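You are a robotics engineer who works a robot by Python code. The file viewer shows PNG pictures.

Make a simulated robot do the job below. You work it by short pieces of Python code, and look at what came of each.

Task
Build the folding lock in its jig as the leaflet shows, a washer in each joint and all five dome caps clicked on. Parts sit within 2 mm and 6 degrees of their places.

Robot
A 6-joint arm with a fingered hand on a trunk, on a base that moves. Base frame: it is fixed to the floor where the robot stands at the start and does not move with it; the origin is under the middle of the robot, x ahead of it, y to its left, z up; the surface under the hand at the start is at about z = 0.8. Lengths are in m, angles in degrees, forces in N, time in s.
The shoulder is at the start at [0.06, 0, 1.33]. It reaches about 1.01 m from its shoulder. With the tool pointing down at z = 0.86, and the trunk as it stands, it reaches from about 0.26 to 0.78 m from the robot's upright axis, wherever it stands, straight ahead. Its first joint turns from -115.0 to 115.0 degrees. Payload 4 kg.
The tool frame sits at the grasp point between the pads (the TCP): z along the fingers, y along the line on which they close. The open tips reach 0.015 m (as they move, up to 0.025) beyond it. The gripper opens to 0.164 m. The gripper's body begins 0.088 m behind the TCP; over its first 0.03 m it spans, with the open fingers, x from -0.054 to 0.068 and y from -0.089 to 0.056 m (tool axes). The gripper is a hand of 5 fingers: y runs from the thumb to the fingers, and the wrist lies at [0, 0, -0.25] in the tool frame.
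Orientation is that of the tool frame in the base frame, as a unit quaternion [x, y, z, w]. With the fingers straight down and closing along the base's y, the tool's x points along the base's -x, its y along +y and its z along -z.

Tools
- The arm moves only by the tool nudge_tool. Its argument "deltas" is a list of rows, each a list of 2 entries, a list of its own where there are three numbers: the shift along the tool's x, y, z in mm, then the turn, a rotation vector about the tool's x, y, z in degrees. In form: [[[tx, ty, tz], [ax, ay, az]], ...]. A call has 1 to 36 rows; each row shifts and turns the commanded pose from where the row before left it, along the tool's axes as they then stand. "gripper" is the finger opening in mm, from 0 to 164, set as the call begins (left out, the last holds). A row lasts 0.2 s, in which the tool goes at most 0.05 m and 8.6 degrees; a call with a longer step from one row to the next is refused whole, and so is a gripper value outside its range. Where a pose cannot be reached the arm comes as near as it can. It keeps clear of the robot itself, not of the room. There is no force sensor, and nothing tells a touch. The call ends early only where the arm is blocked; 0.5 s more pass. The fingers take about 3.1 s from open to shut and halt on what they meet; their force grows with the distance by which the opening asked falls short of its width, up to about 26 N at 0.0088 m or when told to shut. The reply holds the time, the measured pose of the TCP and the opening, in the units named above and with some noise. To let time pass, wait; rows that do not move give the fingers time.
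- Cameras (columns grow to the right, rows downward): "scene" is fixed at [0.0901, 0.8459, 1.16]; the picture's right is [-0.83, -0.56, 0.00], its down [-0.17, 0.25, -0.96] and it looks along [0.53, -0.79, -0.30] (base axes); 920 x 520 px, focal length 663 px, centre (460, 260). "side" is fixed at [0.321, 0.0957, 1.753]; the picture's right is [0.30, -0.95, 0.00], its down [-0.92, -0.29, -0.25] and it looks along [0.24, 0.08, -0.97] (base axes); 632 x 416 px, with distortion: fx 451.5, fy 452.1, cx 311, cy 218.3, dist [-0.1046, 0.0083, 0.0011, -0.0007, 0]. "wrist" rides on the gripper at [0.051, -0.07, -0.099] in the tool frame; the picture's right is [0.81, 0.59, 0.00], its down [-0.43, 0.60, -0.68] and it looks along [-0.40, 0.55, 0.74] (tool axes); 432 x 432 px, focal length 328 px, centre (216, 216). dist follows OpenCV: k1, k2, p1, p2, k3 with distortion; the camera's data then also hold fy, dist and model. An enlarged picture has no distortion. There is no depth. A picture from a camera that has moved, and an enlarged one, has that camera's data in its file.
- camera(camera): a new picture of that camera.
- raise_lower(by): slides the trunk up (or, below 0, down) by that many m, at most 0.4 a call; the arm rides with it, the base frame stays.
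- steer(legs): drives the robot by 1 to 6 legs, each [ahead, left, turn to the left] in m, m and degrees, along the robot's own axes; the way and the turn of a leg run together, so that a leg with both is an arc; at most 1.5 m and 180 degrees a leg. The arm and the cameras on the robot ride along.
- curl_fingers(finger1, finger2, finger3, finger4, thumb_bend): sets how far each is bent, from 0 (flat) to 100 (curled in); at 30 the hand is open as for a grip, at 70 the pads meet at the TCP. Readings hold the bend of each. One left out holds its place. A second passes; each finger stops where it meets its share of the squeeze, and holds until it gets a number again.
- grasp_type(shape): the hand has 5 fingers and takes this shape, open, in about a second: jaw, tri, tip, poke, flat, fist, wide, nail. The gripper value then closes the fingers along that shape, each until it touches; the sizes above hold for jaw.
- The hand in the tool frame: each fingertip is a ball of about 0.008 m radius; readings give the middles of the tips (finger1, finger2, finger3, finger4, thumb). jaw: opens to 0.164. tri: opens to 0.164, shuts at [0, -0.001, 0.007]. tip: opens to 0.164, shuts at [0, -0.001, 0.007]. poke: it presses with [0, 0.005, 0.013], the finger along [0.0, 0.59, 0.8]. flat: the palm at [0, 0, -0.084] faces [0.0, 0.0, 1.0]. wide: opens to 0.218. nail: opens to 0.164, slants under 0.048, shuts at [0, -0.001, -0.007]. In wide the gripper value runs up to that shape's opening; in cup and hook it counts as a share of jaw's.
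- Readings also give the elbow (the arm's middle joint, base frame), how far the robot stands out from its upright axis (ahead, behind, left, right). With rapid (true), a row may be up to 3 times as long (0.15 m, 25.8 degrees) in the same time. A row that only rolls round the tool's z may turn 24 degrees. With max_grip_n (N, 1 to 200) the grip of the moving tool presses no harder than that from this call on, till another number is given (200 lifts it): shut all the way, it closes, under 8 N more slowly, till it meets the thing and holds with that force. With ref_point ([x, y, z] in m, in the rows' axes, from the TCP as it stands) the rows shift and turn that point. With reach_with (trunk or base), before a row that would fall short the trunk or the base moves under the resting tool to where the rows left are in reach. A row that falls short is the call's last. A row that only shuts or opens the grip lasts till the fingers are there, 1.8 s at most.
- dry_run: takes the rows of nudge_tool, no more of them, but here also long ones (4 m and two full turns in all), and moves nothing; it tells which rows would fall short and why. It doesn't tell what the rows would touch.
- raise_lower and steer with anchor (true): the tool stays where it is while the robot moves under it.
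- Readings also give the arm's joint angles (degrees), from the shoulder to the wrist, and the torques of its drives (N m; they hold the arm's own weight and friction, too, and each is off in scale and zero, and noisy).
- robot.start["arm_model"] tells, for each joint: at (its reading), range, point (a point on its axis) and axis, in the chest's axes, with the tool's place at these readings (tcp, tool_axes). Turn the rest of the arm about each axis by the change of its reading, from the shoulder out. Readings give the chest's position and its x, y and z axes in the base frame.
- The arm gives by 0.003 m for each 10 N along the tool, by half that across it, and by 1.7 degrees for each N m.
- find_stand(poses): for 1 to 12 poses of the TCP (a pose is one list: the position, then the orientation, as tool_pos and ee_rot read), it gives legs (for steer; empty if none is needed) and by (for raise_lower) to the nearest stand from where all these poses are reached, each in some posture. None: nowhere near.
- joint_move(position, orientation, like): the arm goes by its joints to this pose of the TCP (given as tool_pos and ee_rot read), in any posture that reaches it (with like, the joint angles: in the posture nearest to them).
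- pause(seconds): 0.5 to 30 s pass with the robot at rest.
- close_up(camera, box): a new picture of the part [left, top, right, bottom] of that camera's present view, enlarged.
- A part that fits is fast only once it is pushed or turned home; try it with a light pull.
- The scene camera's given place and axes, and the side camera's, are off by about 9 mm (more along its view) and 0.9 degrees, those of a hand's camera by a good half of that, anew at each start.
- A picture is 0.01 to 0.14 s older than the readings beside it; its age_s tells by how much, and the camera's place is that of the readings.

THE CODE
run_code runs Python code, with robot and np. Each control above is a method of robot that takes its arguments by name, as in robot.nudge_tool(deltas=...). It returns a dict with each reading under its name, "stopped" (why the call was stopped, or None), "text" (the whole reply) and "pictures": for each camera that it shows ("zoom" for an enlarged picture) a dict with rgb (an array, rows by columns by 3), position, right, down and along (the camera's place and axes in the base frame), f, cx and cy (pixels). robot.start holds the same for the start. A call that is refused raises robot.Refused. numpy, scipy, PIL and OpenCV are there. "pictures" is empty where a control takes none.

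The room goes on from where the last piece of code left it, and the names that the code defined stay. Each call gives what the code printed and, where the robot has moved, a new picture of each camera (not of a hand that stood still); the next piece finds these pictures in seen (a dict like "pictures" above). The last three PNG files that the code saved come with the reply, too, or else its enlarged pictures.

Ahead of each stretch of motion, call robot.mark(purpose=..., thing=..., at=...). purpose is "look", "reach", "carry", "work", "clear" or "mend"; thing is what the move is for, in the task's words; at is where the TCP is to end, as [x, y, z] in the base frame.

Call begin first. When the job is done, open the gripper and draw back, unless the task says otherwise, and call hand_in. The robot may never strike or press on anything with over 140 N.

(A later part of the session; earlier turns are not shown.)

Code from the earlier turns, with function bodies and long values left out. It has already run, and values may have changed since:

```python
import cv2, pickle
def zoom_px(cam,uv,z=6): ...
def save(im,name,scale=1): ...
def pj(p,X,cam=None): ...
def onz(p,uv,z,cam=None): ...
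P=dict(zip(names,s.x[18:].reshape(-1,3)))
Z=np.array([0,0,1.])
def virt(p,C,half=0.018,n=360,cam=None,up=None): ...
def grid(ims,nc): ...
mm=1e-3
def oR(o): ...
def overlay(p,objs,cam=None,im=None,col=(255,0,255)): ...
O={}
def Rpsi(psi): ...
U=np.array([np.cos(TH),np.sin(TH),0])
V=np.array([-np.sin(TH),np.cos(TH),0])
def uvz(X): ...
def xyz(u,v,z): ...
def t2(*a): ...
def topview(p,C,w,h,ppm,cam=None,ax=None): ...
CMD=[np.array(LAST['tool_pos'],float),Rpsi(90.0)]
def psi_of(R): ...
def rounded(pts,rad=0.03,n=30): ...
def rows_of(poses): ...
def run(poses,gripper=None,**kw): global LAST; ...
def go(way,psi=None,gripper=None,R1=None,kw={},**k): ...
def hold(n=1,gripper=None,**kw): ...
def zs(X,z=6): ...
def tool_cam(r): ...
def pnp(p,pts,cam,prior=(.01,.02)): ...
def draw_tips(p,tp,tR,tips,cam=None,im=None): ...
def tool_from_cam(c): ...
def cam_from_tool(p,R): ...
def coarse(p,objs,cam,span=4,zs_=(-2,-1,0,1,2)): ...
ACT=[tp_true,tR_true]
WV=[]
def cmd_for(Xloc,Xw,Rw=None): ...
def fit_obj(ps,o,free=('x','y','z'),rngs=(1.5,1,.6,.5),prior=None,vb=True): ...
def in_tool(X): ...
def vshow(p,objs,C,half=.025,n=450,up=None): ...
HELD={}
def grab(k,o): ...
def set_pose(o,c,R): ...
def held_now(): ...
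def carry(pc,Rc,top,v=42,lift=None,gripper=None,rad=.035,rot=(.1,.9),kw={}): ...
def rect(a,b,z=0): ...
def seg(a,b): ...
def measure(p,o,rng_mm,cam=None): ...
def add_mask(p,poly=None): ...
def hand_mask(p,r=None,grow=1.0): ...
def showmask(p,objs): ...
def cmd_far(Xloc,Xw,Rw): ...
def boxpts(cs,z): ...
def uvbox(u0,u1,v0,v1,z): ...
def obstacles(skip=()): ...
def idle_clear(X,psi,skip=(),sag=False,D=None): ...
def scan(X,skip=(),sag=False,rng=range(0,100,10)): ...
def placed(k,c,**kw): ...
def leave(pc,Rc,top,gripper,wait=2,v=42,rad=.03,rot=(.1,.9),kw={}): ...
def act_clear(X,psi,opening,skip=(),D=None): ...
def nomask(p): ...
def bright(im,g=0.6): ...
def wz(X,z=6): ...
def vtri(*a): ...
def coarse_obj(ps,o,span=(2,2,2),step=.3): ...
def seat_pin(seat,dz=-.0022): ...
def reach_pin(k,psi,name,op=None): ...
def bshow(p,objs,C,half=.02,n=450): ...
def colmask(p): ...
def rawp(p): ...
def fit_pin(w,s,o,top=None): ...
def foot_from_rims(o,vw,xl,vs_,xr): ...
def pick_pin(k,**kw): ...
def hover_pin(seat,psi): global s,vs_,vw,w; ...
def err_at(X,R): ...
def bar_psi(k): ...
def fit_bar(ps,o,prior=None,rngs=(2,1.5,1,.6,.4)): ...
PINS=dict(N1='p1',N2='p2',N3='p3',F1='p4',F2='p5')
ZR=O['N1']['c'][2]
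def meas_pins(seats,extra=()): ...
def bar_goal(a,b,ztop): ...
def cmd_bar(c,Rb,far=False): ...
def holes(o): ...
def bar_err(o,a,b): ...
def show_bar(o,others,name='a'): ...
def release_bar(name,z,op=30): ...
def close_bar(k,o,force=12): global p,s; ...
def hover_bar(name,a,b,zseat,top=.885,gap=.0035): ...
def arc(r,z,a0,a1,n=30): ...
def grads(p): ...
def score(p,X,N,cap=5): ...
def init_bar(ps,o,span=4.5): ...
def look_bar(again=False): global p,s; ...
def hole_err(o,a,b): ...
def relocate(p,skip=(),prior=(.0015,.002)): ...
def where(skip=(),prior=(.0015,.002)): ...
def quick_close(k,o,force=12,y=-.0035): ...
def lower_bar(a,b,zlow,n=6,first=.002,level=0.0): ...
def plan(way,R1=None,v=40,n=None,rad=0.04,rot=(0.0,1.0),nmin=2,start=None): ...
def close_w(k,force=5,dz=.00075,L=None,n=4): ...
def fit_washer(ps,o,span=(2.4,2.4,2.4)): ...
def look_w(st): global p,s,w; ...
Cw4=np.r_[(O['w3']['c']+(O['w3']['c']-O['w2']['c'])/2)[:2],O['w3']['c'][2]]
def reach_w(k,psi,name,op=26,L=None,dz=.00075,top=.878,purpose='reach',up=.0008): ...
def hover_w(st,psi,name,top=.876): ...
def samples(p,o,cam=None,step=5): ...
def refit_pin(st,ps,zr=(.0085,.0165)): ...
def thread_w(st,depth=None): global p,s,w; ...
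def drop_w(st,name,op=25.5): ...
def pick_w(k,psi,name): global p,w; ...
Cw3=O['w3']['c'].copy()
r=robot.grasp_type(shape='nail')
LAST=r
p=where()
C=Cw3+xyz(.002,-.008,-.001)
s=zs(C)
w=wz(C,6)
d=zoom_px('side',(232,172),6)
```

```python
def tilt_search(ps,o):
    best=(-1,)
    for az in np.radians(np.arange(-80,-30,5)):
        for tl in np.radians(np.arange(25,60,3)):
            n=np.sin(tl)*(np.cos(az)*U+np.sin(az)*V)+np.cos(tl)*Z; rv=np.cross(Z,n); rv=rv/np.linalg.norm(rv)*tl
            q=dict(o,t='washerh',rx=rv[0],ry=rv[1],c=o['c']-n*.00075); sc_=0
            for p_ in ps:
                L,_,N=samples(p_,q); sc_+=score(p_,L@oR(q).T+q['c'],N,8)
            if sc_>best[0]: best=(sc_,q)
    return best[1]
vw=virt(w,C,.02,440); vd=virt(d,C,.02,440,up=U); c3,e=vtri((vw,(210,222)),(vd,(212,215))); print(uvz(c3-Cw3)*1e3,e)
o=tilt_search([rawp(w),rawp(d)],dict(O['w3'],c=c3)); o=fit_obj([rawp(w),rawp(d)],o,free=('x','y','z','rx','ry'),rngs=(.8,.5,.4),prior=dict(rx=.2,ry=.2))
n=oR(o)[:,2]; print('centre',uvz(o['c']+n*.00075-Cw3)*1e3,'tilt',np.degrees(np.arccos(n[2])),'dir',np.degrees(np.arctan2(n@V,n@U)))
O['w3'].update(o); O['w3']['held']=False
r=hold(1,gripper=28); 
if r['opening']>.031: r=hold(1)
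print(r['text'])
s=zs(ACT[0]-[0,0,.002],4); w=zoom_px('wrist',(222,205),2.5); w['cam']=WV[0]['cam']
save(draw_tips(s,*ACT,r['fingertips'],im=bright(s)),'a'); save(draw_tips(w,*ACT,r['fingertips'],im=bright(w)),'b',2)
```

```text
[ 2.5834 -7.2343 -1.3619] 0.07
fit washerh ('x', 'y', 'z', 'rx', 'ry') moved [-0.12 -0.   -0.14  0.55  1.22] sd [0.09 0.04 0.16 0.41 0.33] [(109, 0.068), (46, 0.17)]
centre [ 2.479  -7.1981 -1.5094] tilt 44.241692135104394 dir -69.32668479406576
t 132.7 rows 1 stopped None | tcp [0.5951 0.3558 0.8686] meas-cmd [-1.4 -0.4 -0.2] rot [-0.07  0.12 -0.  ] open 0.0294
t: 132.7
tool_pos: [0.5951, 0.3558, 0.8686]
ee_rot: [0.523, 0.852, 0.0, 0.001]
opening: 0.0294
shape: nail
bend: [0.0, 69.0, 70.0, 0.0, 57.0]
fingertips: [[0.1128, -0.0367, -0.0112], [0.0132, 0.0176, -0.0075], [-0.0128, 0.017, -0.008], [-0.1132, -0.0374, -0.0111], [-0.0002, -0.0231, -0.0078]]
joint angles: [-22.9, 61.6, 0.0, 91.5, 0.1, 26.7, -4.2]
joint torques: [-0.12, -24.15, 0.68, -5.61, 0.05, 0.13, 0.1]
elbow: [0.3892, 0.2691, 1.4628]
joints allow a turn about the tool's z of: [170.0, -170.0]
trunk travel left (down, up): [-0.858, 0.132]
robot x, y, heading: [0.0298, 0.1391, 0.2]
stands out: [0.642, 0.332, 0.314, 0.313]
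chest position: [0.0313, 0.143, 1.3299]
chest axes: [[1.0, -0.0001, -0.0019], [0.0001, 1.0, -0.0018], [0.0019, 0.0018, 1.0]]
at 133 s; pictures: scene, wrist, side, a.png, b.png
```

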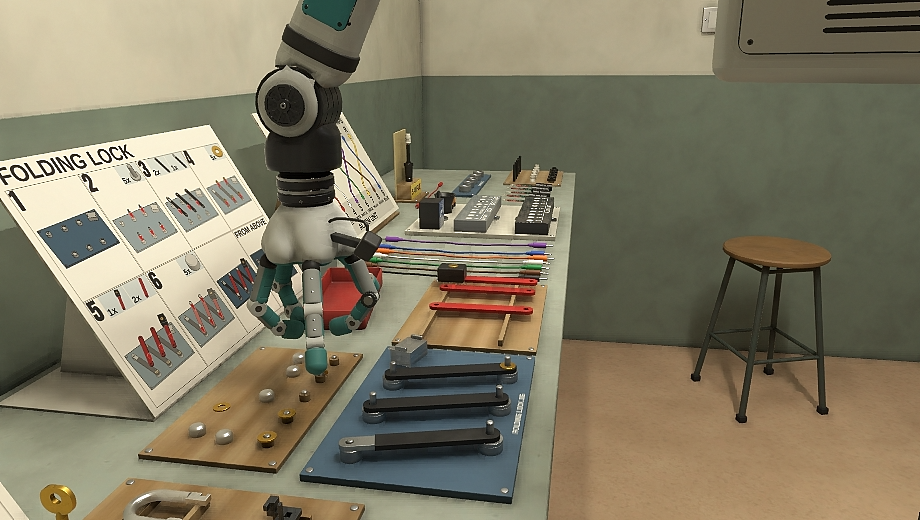

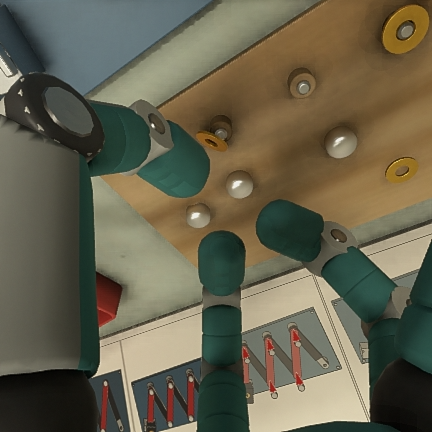

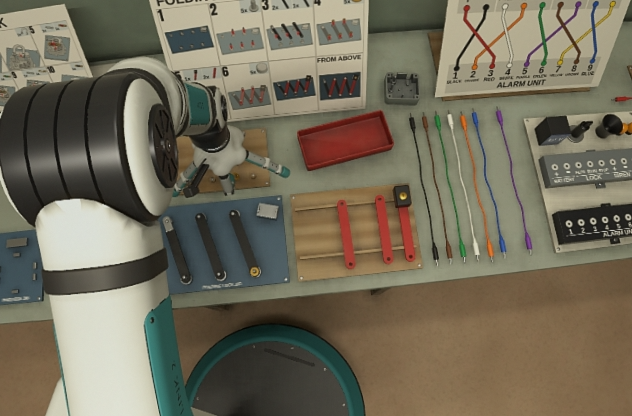

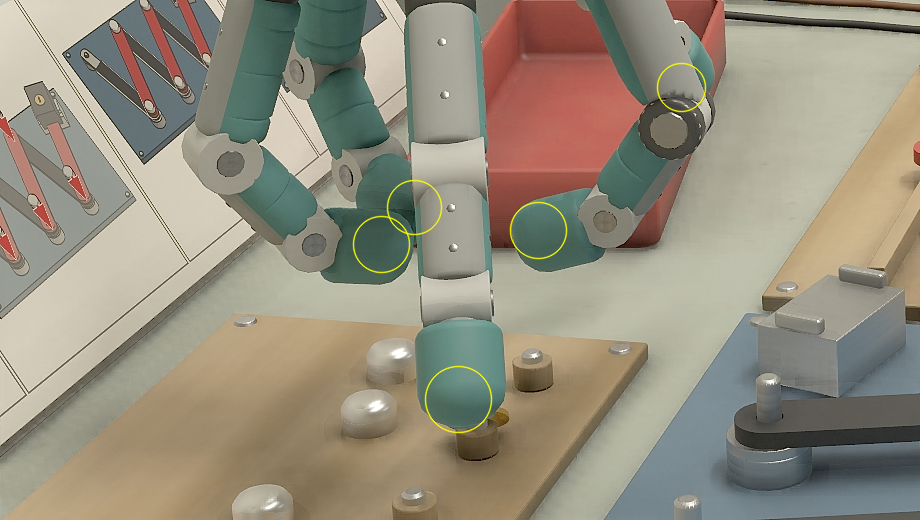

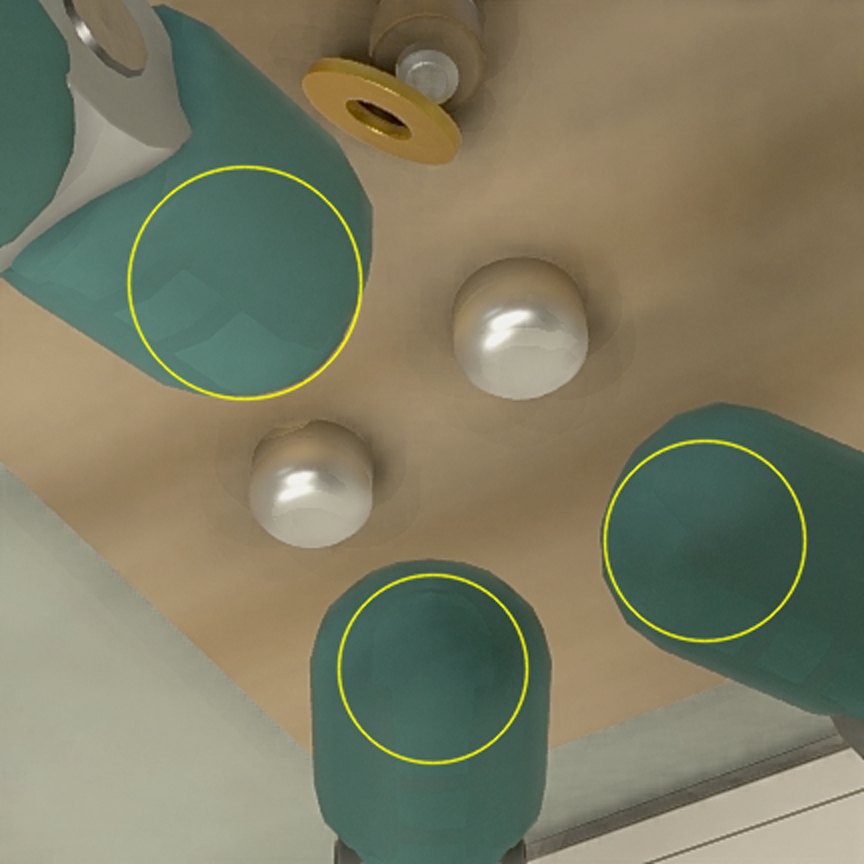

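```python
from scipy.spatial import cKDTree
ZB=O['c1']['c'][2]
O['post1']=dict(t='peg',c=O['w1']['c'].copy(),g='wp',hidden=1); O['post2']=dict(t='peg',c=O['w2']['c'].copy(),g='wp',hidden=1)
def tree(skip):
    D=obstacles(skip); names=sum([[k]*len(v) for k,v in D.items()],[]); return cKDTree(np.vstack(list(D.values()))),names
def chain(ch,azs,n=5):
    out=[]
    for az in np.radians(azs):
        for a,b in zip(ch[:-1],ch[1:]):
            for s_ in np.linspace(0,1,n):
                rr,zz,rad=np.array(a)*(1-s_)+np.array(b)*s_; out.append([rr*np.cos(az),rr*np.sin(az),zz,rad])
    return np.array(out)*mm
NAIL=np.vstack([chain([(16,-7.8,9.5),(22.5,-7.8,9.5),(42,-16,9.5),(66,-38,10)],(54,126,270)),chain([(118,-11,9.5),(108,-24,9.5)],(-18,198),2)])
SAG=chain([(118,-11,9),(110,-4,9),(101,2,9),(92,6,9)],(-18,198),3)
def clr(T,X,psi,S):
    d,i=T[0].query(X+S[:,:3]@Rpsi(psi).T); d=d-S[:,3]; j=d.argmin(); return round(d[j]*1e3,1),T[1][i[j]]
T=tree(['w3']); res_=[]
for u in np.arange(.672,.706,.002):
    for v in np.arange(.066,.086,.002):
        for psi in range(-90,170,3):
            c=clr(T,xyz(u,v,ZB+.0015),psi,NAIL); res_.append((c[0],c[1],round(u,3),round(v,3),psi))
res_.sort(reverse=True); print(res_[:12])
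for k,z in(('w5',ZB+.0015),('w2',ZB+.0065),('w1',ZB+.0065)):
    T=tree([k,'w3','post'+k[1]]); X=np.r_[O[k]['c'][:2],z]
    print(k,[(a,clr(T,X,a,NAIL),clr(T,X,a,SAG)[0]) for a in range(-60,130,5) if clr(T,X,a,NAIL)[0]>0])
for st in('N1','N2','F1','F2'):
    T=tree([PINS[st]]); X=np.r_[O[st]['c'][:2],ZR+.005+.006]
    print(st,[(a,clr(T,X,a,NAIL)[0],clr(T,X,a,SAG)) for a in range(0,100,5)])
```

```text
[(np.float64(3.3), 'c4', np.float64(0.698), np.float64(0.07), 138), (np.float64(3.1), 'c4', np.float64(0.698), np.float64(0.068), 138), (np.float64(3.1), 'c4', np.float64(0.698), np.float64(0.066), 138), (np.float64(3.0), 'post3', np.float64(0.698), np.float64(0.066), 141), (np.float64(2.6), 'post3', np.float64(0.672), np.float64(0.084), 168), (np.float64(2.5), 'post3', np.float64(0.698), np.float64(0.068), 141), (np.float64(2.5), 'post3', np.float64(0.696), np.float64(0.066), 138), (np.float64(2.5), 'c5', np.float64(0.7), np.float64(0.066), 144), (np.float64(2.4), 'c5', np.float64(0.7), np.float64(0.07), 141), (np.float64(2.3), 'c4', np.float64(0.7), np.float64(0.068), 141), (np.float64(2.3), 'c4', np.float64(0.7), np.float64(0.066), 141), (np.float64(2.2), 'post4', np.float64(0.672), np.float64(0.066), 96)]
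w5 [(-60, (np.float64(0.8), 'c1'), np.float64(-3.1)), (-55, (np.float64(1.6), 'c1'), np.float64(-2.1)), (-50, (np.float64(3.2), 'c1'), np.float64(2.4)), (-45, (np.float64(5.5), 'c1'), np.float64(8.6)), (-40, (np.float64(8.1), 'c1'), np.float64(4.9)), (-35, (np.float64(6.9), 'leaflet'), np.float64(-1.7)), (-30, (np.float64(5.3), 'leaflet'), np.float64(-4.5)), (-25, (np.float64(4.0), 'leaflet'), np.float64(-4.4)), (-20, (np.float64(3.2), 'leaflet'), np.float64(-0.1)), (-15, (np.float64(3.0), 'leaflet'), np.float64(2.7)), (5, (np.float64(5.6), 'leaflet'), np.float64(-1.6)), (10, (np.float64(6.9), 'c4'), np.float64(-8.5)), (15, (np.float64(5.5), 'c5'), np.float64(-6.1)), (35, (np.float64(3.8), 'c3'), np.float64(6.6)), (40, (np.float64(1.7), 'c3'), np.float64(7.1)), (95, (np.float64(3.4), 'leaflet'), np.float64(3.5)), (100, (np.float64(6.0), 'c1'), np.float64(9.9)), (105, (np.float64(8.7), 'c1'), np.float64(3.5)), (110, (np.float64(11.4), 'c2'), np.float64(-2.7)), (115, (np.float64(12.1), 'c2'), np.float64(-4.6)), (120, (np.float64(13.5), 'c1'), np.float64(-4.0)), (125, (np.float64(10.5), 'c1'), np.float64(1.1))]
w2 [(-60, (np.float64(0.7), 'w1'), np.float64(-6.4)), (-55, (np.float64(1.5), 'w1'), np.float64(-8.5)), (-50, (np.float64(2.7), 'w1'), np.float64(-2.0)), (-25, (np.float64(2.3), 'post0'), np.float64(0.0)), (-20, (np.float64(3.7), 'post0'), np.float64(7.8)), (-15, (np.float64(4.0), 'F2'), np.float64(4.5)), (10, (np.float64(6.8), 'b4'), np.float64(7.3)), (15, (np.float64(7.3), 'c3'), np.float64(17.5)), (20, (np.float64(7.5), 'c3'), np.float64(18.1)), (25, (np.float64(8.4), 'c3'), np.float64(10.2)), (30, (np.float64(9.8), 'c3'), np.float64(2.4)), (35, (np.float64(8.7), 'post4'), np.float64(-5.4)), (40, (np.float64(5.3), 'post4'), np.float64(-6.4)), (45, (np.float64(7.0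), 'post4'), np.float64(-8.0)), (50, (np.float64(5.5), 'b1'), np.float64(-0.4)), (55, (np.float64(1.5), 'b1'), np.float64(-4.4)), (85, (np.float64(0.8), 'w1'), np.float64(6.2)), (90, (np.float64(1.7), 'w1'), np.float64(4.4)), (95, (np.float64(3.0), 'w1'), np.float64(-3.2)), (120, (np.float64(2.5), 'post0'), np.float64(-8.1)), (125, (np.float64(4.0), 'post0'), np.float64(-6.8))]
w1 [(-60, (np.float64(0.7), 'b1'), np.float64(-7.7)), (-35, (np.float64(0.4), 'w2'), np.float64(2.0)), (10, (np.float64(1.3), 'shackle'), np.float64(1.8)), (15, (np.float64(9.4), 'c2'), np.float64(11.5)), (20, (np.float64(10.6), 'bolt'), np.float64(11.1)), (25, (np.float64(1.8), 'bolt'), np.float64(2.3)), (50, (np.float64(0.7), 'bolt'), np.float64(-0.4)), (55, (np.float64(2.6), 'c2'), np.float64(2.7)), (60, (np.float64(2.5), 'c2'), np.float64(-5.3)), (65, (np.float64(2.9), 'c2'), np.float64(-8.0)), (70, (np.float64(3.8), 'c2'), np.float64(-7.8)), (75, (np.float64(5.0), 'c2'), np.float64(-4.1)), (80, (np.float64(6.8), 'c2'), np.float64(-4.9)), (105, (np.float64(0.8), 'w2'), np.float64(-0.2)), (110, (np.float64(0.4), 'w2'), np.float64(8.2)), (115, (np.float64(0.3), 'w2'), np.float64(4.2))]
N1 [(0, np.float64(4.3), (np.float64(39.5), 'N2')), (5, np.float64(4.3), (np.float64(33.3), 'N2')), (10, np.float64(4.3), (np.float64(27.1), 'N2')), (15, np.float64(4.2), (np.float64(21.0), 'N2')), (20, np.float64(4.3), (np.float64(15.2), 'N2')), (25, np.float64(4.2), (np.float64(9.8), 'N2')), (30, np.float64(4.2), (np.float64(4.0), 'b2')), (35, np.float64(4.2), (np.float64(-0.5), 'b2')), (40, np.float64(4.3), (np.float64(0.4), 'b2')), (45, np.float64(4.3), (np.float64(1.2), 'N2')), (50, np.float64(4.4), (np.float64(3.7), 'b2')), (55, np.float64(4.3), (np.float64(4.3), 'b2')), (60, np.float64(4.3), (np.float64(4.2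), 'b2')), (65, np.float64(4.5), (np.float64(3.4), 'b2')), (70, np.float64(4.3), (np.float64(1.9), 'b2')), (75, np.float64(4.3), (np.float64(-0.3), 'b2')), (80, np.float64(4.5), (np.float64(-3.1), 'b2')), (85, np.float64(4.3), (np.float64(-6.6), 'b2')), (90, np.float64(4.3), (np.float64(-6.8), 'b2')), (95, np.float64(4.3), (np.float64(-7.2), 'b2'))]
N2 [(0, np.float64(4.3), (np.float64(-1.4), 'b1')), (5, np.float64(4.3), (np.float64(0.5), 'N1')), (10, np.float64(4.4), (np.float64(1.6), 'N1')), (15, np.float64(4.3), (np.float64(4.2), 'b1')), (20, np.float64(4.3), (np.float64(7.3), 'b1')), (25, np.float64(4.3), (np.float64(8.9), 'b4')), (30, np.float64(4.3), (np.float64(2.0), 'b4')), (35, np.float64(4.2), (np.float64(-2.5), 'b4')), (40, np.float64(4.3), (np.float64(-0.8), 'b4')), (45, np.float64(4.2), (np.float64(1.1), 'b4')), (50, np.float64(4.3), (np.float64(2.5), 'b4')), (55, np.float64(4.3), (np.float64(3.1), 'b4')), (60, np.float64(4.3), (np.float64(3.0), 'b4')), (65, np.float64(4.3), (np.float64(2.3), 'b4')), (70, np.float64(4.4), (np.float64(0.8), 'b4')), (75, np.float64(4.3), (np.float64(-1.3), 'b4')), (80, np.float64(4.3), (np.float64(-4.1), 'b4')), (85, np.float64(4.4), (np.float64(-7.3), 'b4')), (90, np.float64(4.3), (np.float64(-6.7), 'b4')), (95, np.float64(4.3), (np.float64(-6.6), 'b4'))]
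F1 [(0, np.float64(4.3), (np.float64(-2.7), 'b4')), (5, np.float64(4.3), (np.float64(-6.8), 'b4')), (10, np.float64(4.3), (np.float64(-6.9), 'b4')), (15, np.float64(4.4), (np.float64(-7.6), 'b4')), (20, np.float64(4.3), (np.float64(-7.6), 'b4')), (25, np.float64(4.3), (np.float64(-6.9), 'b4')), (30, np.float64(4.4), (np.float64(-6.6), 'b4')), (35, np.float64(2.4), (np.float64(-3.3), 'b4')), (40, np.float64(2.1), (np.float64(-0.9), 'b1')), (45, np.float64(3.5), (np.float64(-3.7), 'b1')), (50, np.float64(4.3), (np.float64(-7.3), 'b1')), (55, np.float64(4.4), (np.float64(-6.7), 'b1')), (60, np.float64(4.4), (np.float64(-6.4), 'b1')), (65, np.float64(4.4), (np.float64(-6.5), 'b1')), (70, np.float64(4.4), (np.float64(-7.1), 'b1')), (75, np.float64(2.9), (np.float64(-6.1), 'b1')), (80, np.float64(1.0), (np.float64(-1.2), 'b1')), (85, np.float64(4.5), (np.float64(5.2), 'b1')), (90, np.float64(4.6), (np.float64(6.8), 'w3')), (95, np.float64(4.9), (np.float64(5.8), 'b2'))]
F2 [(0, np.float64(4.3), (np.float64(-2.0), 'b2')), (5, np.float64(4.3), (np.float64(0.2), 'b2')), (10, np.float64(4.3), (np.float64(1.7), 'F1')), (15, np.float64(4.3), (np.float64(3.1), 'b2')), (20, np.float64(4.3), (np.float64(3.6), 'b2')), (25, np.float64(4.3), (np.float64(-0.8), 'cradle')), (30, np.float64(4.4), (np.float64(-2.8), 'cradle')), (35, np.float64(4.5), (np.float64(-2.8), 'cradle')), (40, np.float64(4.3), (np.float64(-3.9), 'cradle')), (45, np.float64(4.4), (np.float64(-4.8), 'cradle')), (50, np.float64(4.4), (np.float64(-8.1), 'b2')), (55, np.float64(4.4), (np.float64(-7.0), 'b2')), (60, np.float64(4.4), (np.float64(-6.7), 'b2')), (65, np.float64(4.4), (np.float64(-7.0), 'b2')), (70, np.float64(4.4), (np.float64(-7.7), 'b2')), (75, np.float64(2.9), (np.float64(-5.3), 'b2')), (80, np.float64(1.3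), (np.float64(-0.2), 'b2')), (85, np.float64(4.4), (np.float64(6.3), 'b2')), (90, np.float64(4.5), (np.float64(11.4), 'post4')), (95, np.float64(4.6), (np.float64(5.6), 'post4'))]
at 133 s; pictures: none, as the robot has not moved
```

```python
T=tree(['w3']); res_=[]
for u in np.arange(.670,.735,.002):
    for v in np.arange(.030,.135,.002):
        X=xyz(u,v,ZB+.0015)
        if T[0].query(X+[0,0,.003])[0]<.011: continue
        for psi in range(-90,170,3):
            c=clr(T,X,psi,NAIL)
            if c[0]>0: res_.append((float(c[0]),float(clr(T,X,psi,SAG)[0]),c[1],round(float(u),3),round(float(v),3),psi,round(float(np.hypot(u-.690,v-.083))*1e3)))
for lim in(12,16,20,25,30,40,55):
    q=[x for x in res_ if x[-1]<=lim]; q.sort(key=lambda x:-min(x[0],x[1]+2)); print(lim,q[:4])
q=[x for x in res_ if x[-1]<=20 and 0<x[5]<75]; q.sort(key=lambda x:-x[0]); print(q[:6])
```

```text
12 [(1.6, 2.4, 'post4', 0.698, 0.086, -81, 9), (1.6, 5.3, 'post3', 0.698, 0.088, -78, 9), (1.3, 14.9, 'c5', 0.692, 0.082, 36, 2), (1.2, 2.9, 'c4', 0.692, 0.08, 42, 4)]
16 [(3.3, 5.4, 'c4', 0.698, 0.07, 138, 15), (2.4, 4.4, 'c5', 0.7, 0.07, 141, 16), (2.2, 4.9, 'c4', 0.698, 0.07, 135, 15), (2.2, 6.1, 'post3', 0.698, 0.07, 141, 15)]
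20 [(3.3, 2.9, 'post4', 0.67, 0.086, 168, 20), (3.3, 5.4, 'c4', 0.698, 0.07, 138, 15), (3.1, 3.1, 'post3', 0.672, 0.088, 168, 19), (3.1, 5.3, 'c4', 0.698, 0.066, 138, 19)]
25 [(3.5, 2.2, 'b4', 0.67, 0.088, 168, 21), (3.3, 2.9, 'post4', 0.67, 0.086, 168, 20), (3.3, 5.4, 'c4', 0.698, 0.07, 138, 15), (3.1, 3.1, 'post3', 0.672, 0.088, 168, 19)]
30 [(4.5, 6.0, 'post3', 0.67, 0.064, 96, 28), (3.5, 2.2, 'b4', 0.67, 0.088, 168, 21), (3.3, 13.4, 'post4', 0.67, 0.062, 99, 29), (3.3, 2.9, 'post4', 0.67, 0.086, 168, 20)]
40 [(5.5, 7.3, 'post4', 0.706, 0.046, -60, 40), (4.6, 7.6, 'post4', 0.704, 0.048, -60, 38), (4.6, 7.2, 'c5', 0.706, 0.048, -60, 38), (4.5, 6.0, 'post3', 0.67, 0.064, 96, 28)]
55 [(6.1, 4.1, 'post4', 0.67, 0.04, -42, 47), (6.0, 4.1, 'cradle', 0.67, 0.034, -30, 53), (5.6, 4.9, 'post4', 0.67, 0.032, -48, 55), (5.5, 7.3, 'post4', 0.706, 0.046, -60, 40)]
[(1.3, 14.9, 'c5', 0.692, 0.082, 36, 2), (1.2, 2.9, 'c4', 0.692, 0.08, 42, 4), (1.1, 21.9, 'c4', 0.682, 0.076, 24, 11), (1.0, 13.0, 'post3', 0.69, 0.082, 36, 1), (1.0, 8.4, 'c5', 0.692, 0.08, 39, 4), (0.9, 6.5, 'post3', 0.69, 0.08, 39, 3)]
at 133 s; pictures: none, as the robot has not moved
```

```python
o=O['w3']; n3=oR(o)[:,2]; hole=o['c']+n3*.0015; B0=hole+n3*.0070; print(uvz(B0-Cw3)*1e3+[0,0,8])
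TH54=np.array([0,-.0361,.0068])
pc,Rc=cmd_far(TH54,B0+[0,0,.009],Rpsi(36))
robot.mark(purpose='mend',thing='second washer',at=(pc-[0,0,.009]).round(4).tolist())
a_=pc.copy(); a_[2]=CMD[0][2]-.006
r=go([a_,pc],R1=Rc,gripper=54,n=7,rad=.02); print(r['fingertips'])
p=where(); tips=np.array(r['fingertips'])+[0,-.0011,0]
print('thumb - B0',uvz(ACT[0]+ACT[1]@tips[4]-B0)*1e3)
s=zs(B0,5); save(draw_tips(s,*ACT,tips,im=bright(s)),'a'); save(draw_tips(p,*ACT,tips,im=overlay(p,[O['w3']],im=bright(p))),'b',.7)
```

```text
[  4.3879 -12.257   12.0427]
t 134.4 rows 7 stopped None | tcp [0.6318 0.367  0.8356] meas-cmd [-1.9 -0.2  0.6] rot [ 0.04  0.01 -0.14] open 0.0513
[[0.1128, -0.0367, -0.0112], [0.0208, 0.0276, -0.0041], [-0.0212, 0.0287, -0.0038], [-0.1134, -0.0371, -0.0109], [-0.0002, -0.0335, -0.0036]]
localize: n 13 med mm 0.067 shift [-0.0264 -0.1521 -0.144 ] [ 0.0741  0.0212 -0.0341]
tool [0.6307 0.3694 0.8341] act-cmd [-3.02  2.14 -0.95] rot [ 0.11  0.04 -0.18] act-read [-1.12  2.38 -1.54]
thumb - B0 [ 1.881   0.4857 20.623 ]
at 134 s; pictures: scene, wrist, side, a.png, b.png
```

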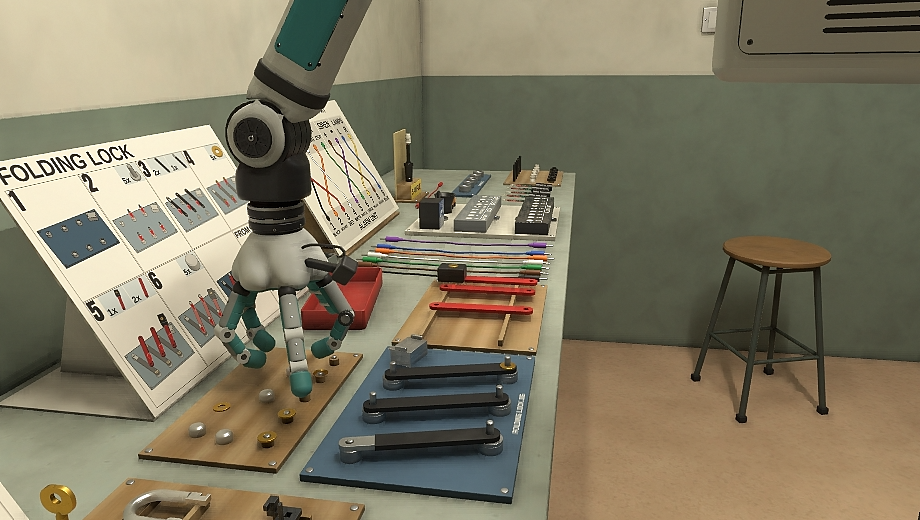

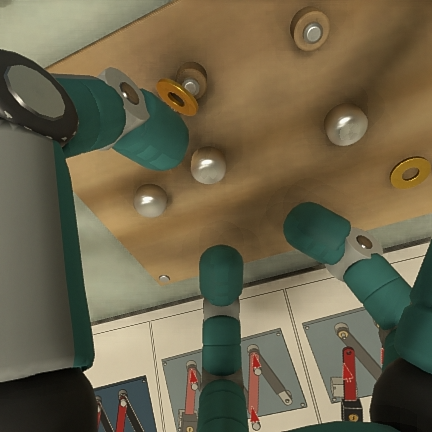

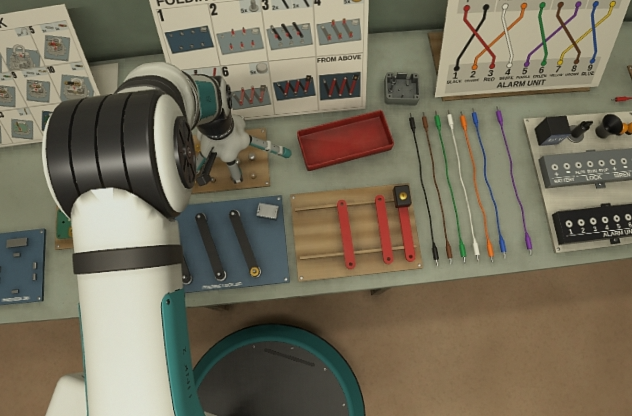

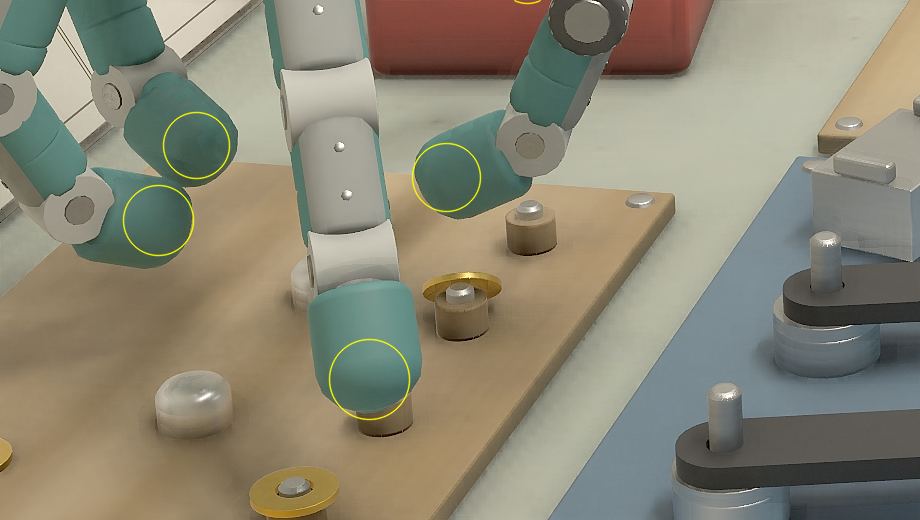

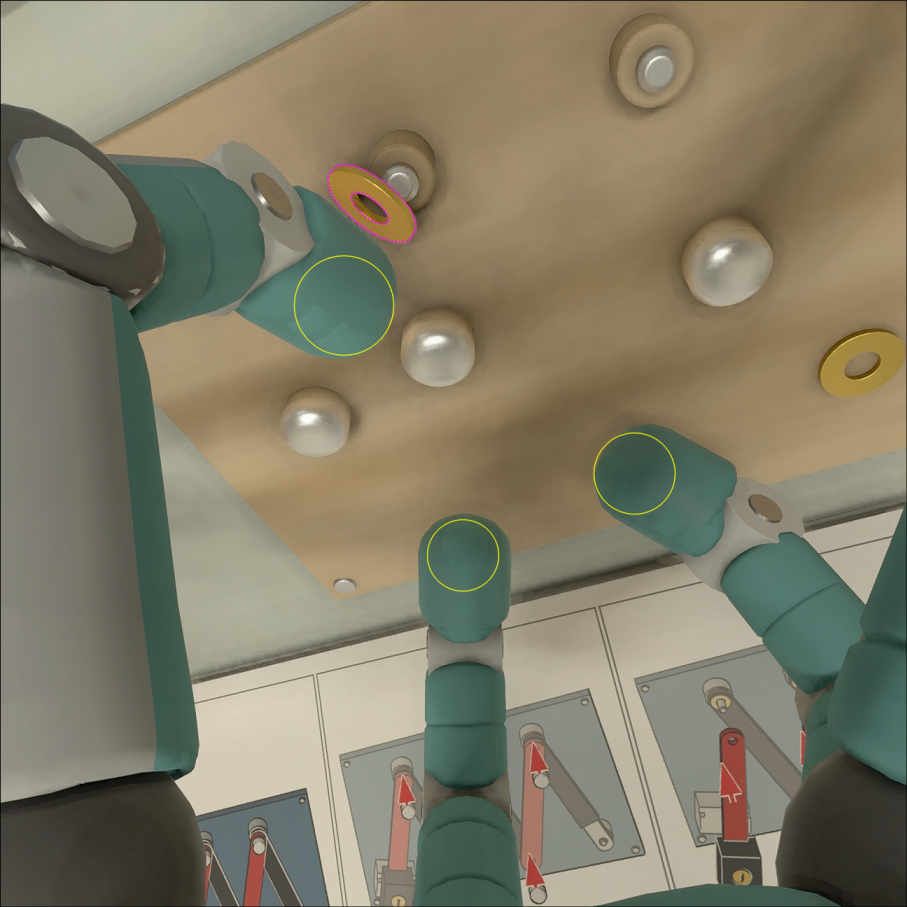

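```python
pc,Rc=cmd_for(np.array([0,-.0451,.0075]),B0+[0,0,.007]); r=go([pc],gripper=72,n=4); print(r['fingertips'])
p=where(); tips=np.array(r['fingertips'])+[0,-.0011,0]
print('thumb - B0',uvz(ACT[0]+ACT[1]@tips[4]-B0)*1e3)
s=zs(B0,5); save(draw_tips(s,*ACT,tips,im=bright(s)),'a'); save(draw_tips(p,*ACT,tips,im=overlay(p,[O['w3']],im=bright(p))),'b',.7)
```

```text
t 135.6 rows 4 stopped None | tcp [0.6384 0.3726 0.8339] meas-cmd [-2.4  0.6  1.4] rot [ 0.04  0.01 -0.14] open 0.0722
[[0.1128, -0.0367, -0.0112], [0.0256, 0.0359, 0.0075], [-0.0261, 0.0353, 0.0072], [-0.1134, -0.0371, -0.0109], [0.0006, -0.0442, 0.0072]]
localize: n 12 med mm 0.073 shift [ 0.1856 -0.0119 -0.2196] [ 0.0669 -0.0039 -0.0118]
tool [0.6376 0.374  0.8309] act-cmd [-3.12  1.96 -1.63] rot [ 0.11  0.01 -0.15] act-read [-0.75  1.36 -3.01]
thumb - B0 [-0.491   0.3929  6.5998]
at 136 s; pictures: scene, wrist, side, a.png, b.png
```

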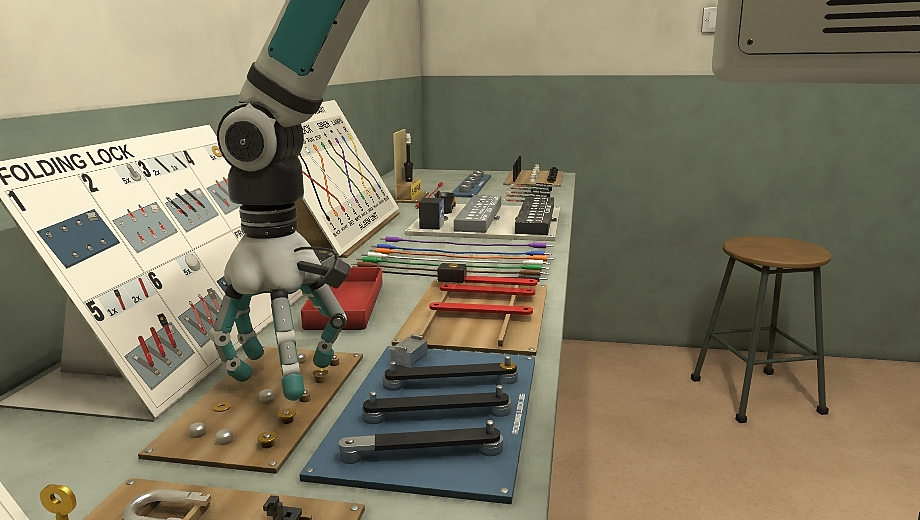

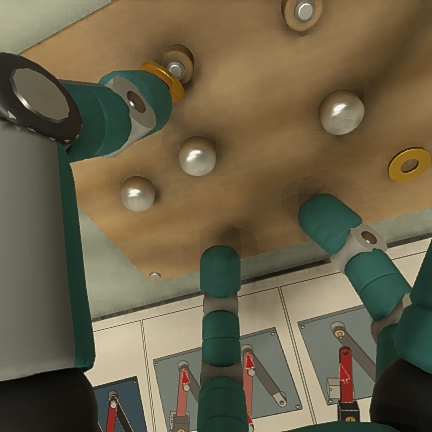

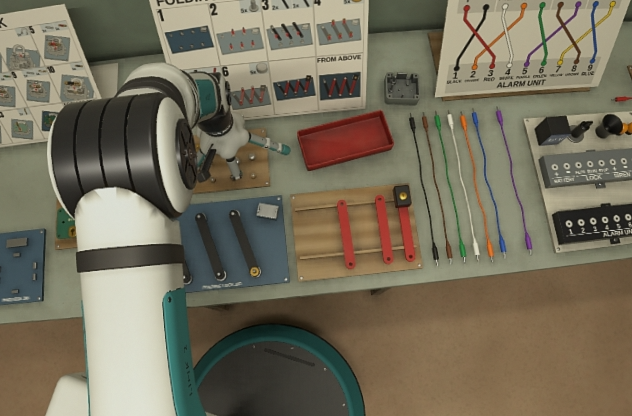

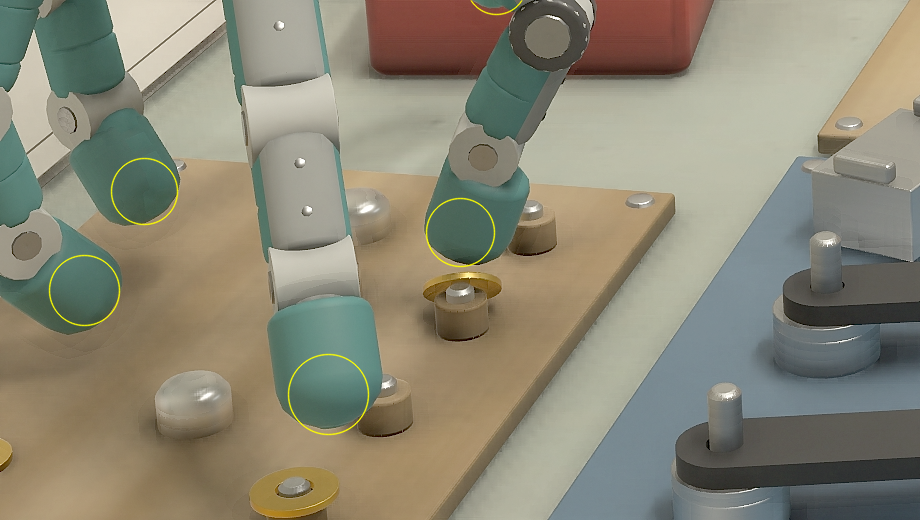

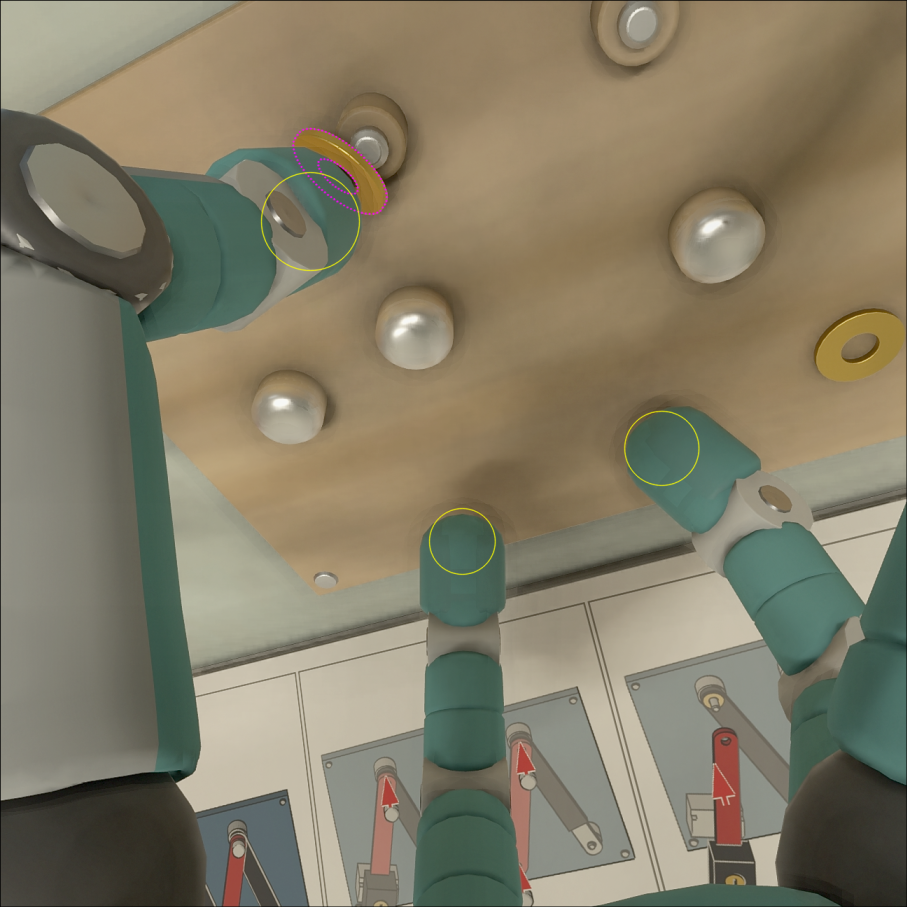

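```python
TH=tips[4].copy()
def ballat(rho,h,az): a=np.radians(az); return np.r_[Cw3[:2],ZB]+(rho*(np.cos(a)*U+np.sin(a)*V)+h*Z)*mm
pts=[ballat(*x) for x in[(13.3,15,-70),(13.0,12,-70),(13.0,11.0,-70),(15,10.8,-68),(17.5,10.2,-66),(19,8.8,-65),(20,7.9,-64),(20.3,7.8,-64)]]
r=run([(cmd_for(TH,X)[0],CMD[1].copy()) for X in pts]); print(r['fingertips'],r['joint torques'])
C=ballat(18,2,-64); s=zs(C,6); w=zoom_px('wrist',(165,100),4); d=zoom_px('side',(232,172),6)
save(grid([bright(w),bright(virt(s,C,.025,432)),bright(virt(d,C,.025,432,up=U))],3),'a')
```

```text
t 137.5 rows 8 stopped None | tcp [0.6449 0.3674 0.8227] meas-cmd [-3.  -0.7  1. ] rot [ 0.04  0.01 -0.14] open 0.0722
[[0.1128, -0.0367, -0.0112], [0.0261, 0.035, 0.0066], [-0.0261, 0.0353, 0.0072], [-0.1134, -0.0371, -0.0109], [0.0006, -0.0442, 0.0072]] [0.07, -25.74, 0.75, -5.85, 0.11, 0.1, 0.04]
at 138 s; pictures: scene, wrist, side, a.png
```

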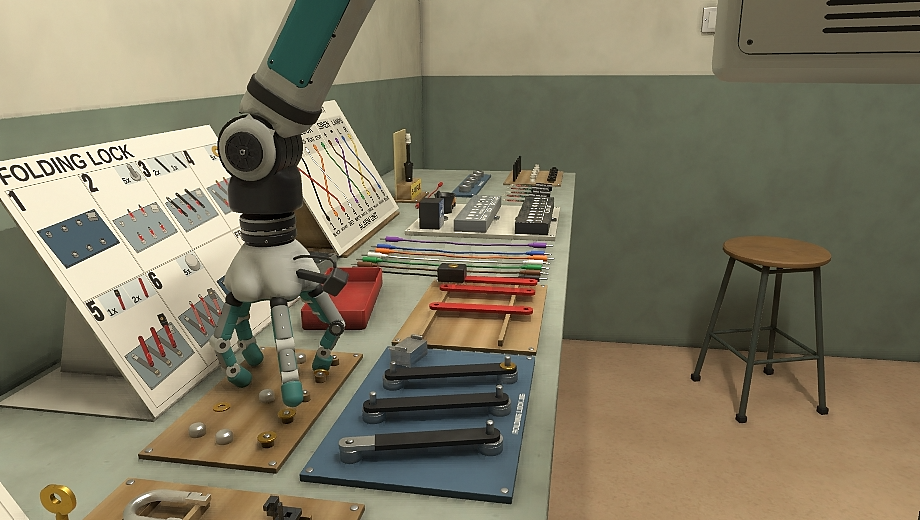

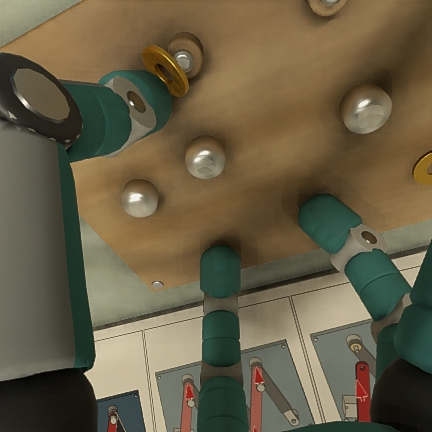

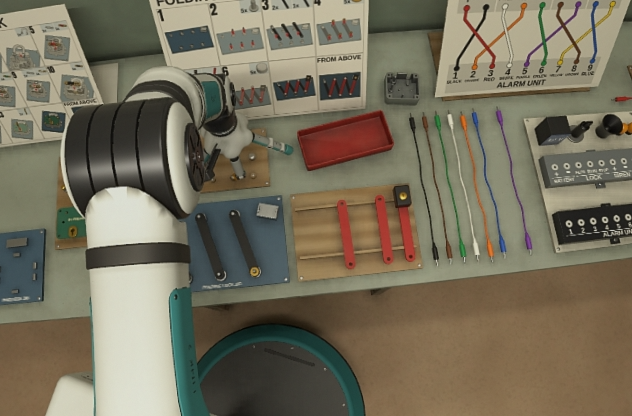

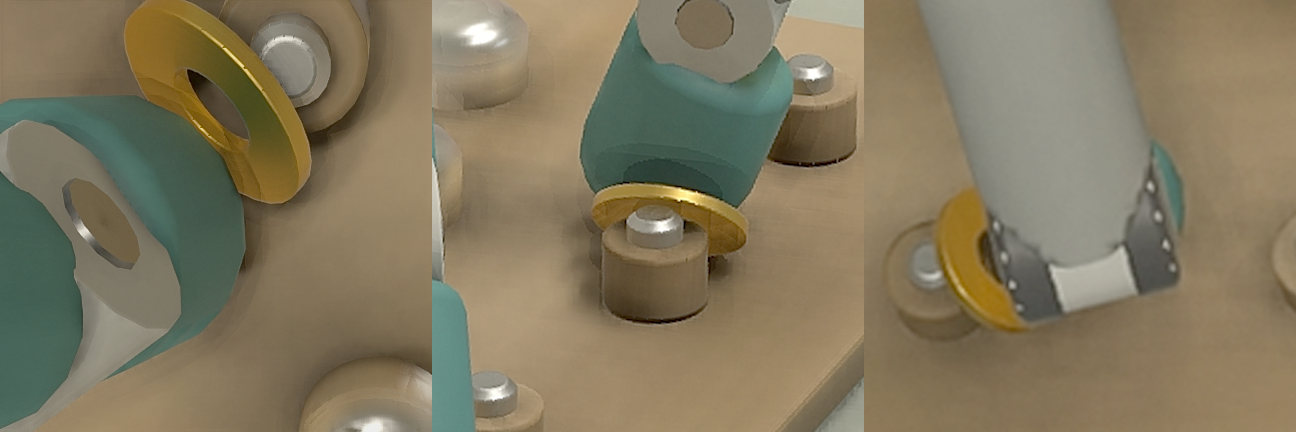

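```python
p=where(skip=['w3']); w=wz(Cw3+xyz(0,-.007,0),5)
def tilt_search(ps,o,azs=np.arange(-130,-60,5),tls=np.arange(25,62,3)):
    best=(-1,)
    for az in np.radians(azs):
        for tl in np.radians(tls):
            d_=np.cos(az)*U+np.sin(az)*V; n=np.sin(tl)*d_+np.cos(tl)*Z; rv=np.cross(Z,n); rv=rv/np.linalg.norm(rv)*tl
            low=.006+.008/np.tan(tl); c=np.r_[Cw3[:2],ZB]+d_*(low-.009*np.cos(tl))+Z*.009*np.sin(tl); t=np.cross(Z,d_)
            q=dict(o,t='washerh',rx=rv[0],ry=rv[1],yaw=0,c=c); dat=[(p_,)+tuple(samples(p_,q)) for p_ in ps]; R=oR(q)
            for lat in np.arange(-4,4.1,.4)*mm:
                sc_=sum(score(p_,L@R.T+c+t*lat,N,8) for p_,L,_,N in dat)
                if sc_>best[0]: best=(sc_,dict(q,c=c+t*lat))
    return best[1]
o=tilt_search([colmask(w),s],O['w3']); o=fit_obj([colmask(w),s],o,free=('x','y','z','rx','ry'),rngs=(.8,.5,.4),prior=dict(rx=.2,ry=.2))
n=oR(o)[:,2]; print('centre',uvz(o['c']+n*.00075-Cw3)*1e3,'tilt',np.degrees(np.arccos(n[2])),'dir',np.degrees(np.arctan2(n@V,n@U)))
O['w3'].update(o); tips=np.array(LAST['fingertips'])+[0,-.0011,0]; print('thumb',uvz(ACT[0]+ACT[1]@tips[4]-Cw3)*1e3+[0,0,8])
save(grid([bshow(q,[o,O['post3']],o['c'],n=520) for q in(w,s)],2),'a')
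```

```text
localize: n 11 med mm 0.084 shift [-0.0428  0.063  -0.0256] [ 0.0699 -0.056  -0.0483]
tool [0.6442 0.3701 0.8197] act-cmd [-3.7   2.03 -2.04] rot [ 0.11 -0.04 -0.19] act-read [-0.73  2.7  -3.04]
fit washerh ('x', 'y', 'z', 'rx', 'ry') moved [ 0.33 -0.2  -0.42 -0.82 -0.82] sd [0.06 0.06 0.06 0.45 0.49] [(59, 0.152), (39, 0.141)]
centre [  2.2736 -10.042   -2.3756] tilt 35.89159682238396 dir -85.55053548583922
thumb [  8.4006 -17.9336   7.3823]
at 138 s; pictures: a.png
```

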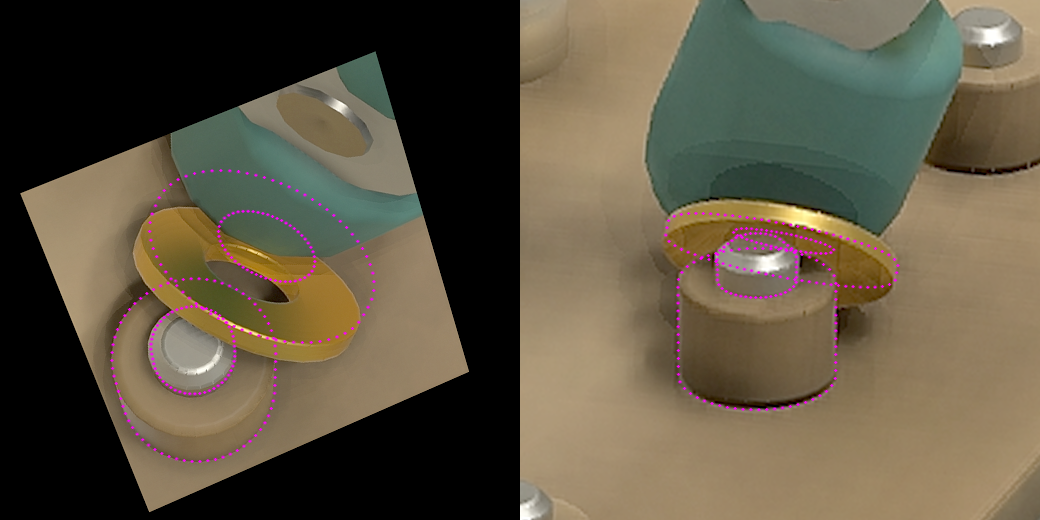

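```python
c3,e=vtri((virt(w,o['c'],.02,520),(247,284)),(virt(s,o['c'],.02,520),(261,254))); print(uvz(c3-Cw3)*1e3,e)
def ori_search(ps,o,c3,azs,tls):
    best=(-1,)
    for az in np.radians(azs):
        for tl in np.radians(tls):
            n=np.sin(tl)*(np.cos(az)*U+np.sin(az)*V)+np.cos(tl)*Z; rv=np.cross(Z,n); rv=rv/np.linalg.norm(rv)*tl
            q=dict(o,t='washerh',rx=rv[0],ry=rv[1],yaw=0,c=c3-n*.00075); sc_=0
            for p_ in ps:
                L,_,N=samples(p_,q); sc_+=score(p_,L@oR(q).T+q['c'],N,8)
            if sc_>best[0]: best=(sc_,q)
    return best[1]
o=ori_search([colmask(w),s],o,c3,np.arange(-130,-60,3),np.arange(30,65,2)); o=fit_obj([colmask(w),s],o,free=('x','y','z','rx','ry'),rngs=(.6,.5,.4),prior=dict(rx=.2,ry=.2))
n=oR(o)[:,2]; print('centre',uvz(o['c']+n*.00075-Cw3)*1e3,'tilt',np.degrees(np.arccos(n[2])),'dir',np.degrees(np.arctan2(n@V,n@U)))
O['w3'].update(o); save(grid([bshow(q,[o],o['c'],n=520) for q in(w,s)],2),'a')
```

```text
[ 1.0858 -6.9786 -1.0738] 0.06
fit washerh ('x', 'y', 'z', 'rx', 'ry') moved [ 0.2  -0.02 -0.02  1.37 -0.15] sd [0.05 0.04 0.06 0.33 0.37] [(118, 0.076), (46, 0.152)]
centre [ 1.2519 -7.0873 -1.1062] tilt 47.059678798196984 dir -80.07914679971296
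at 138 s; pictures: a.png
```

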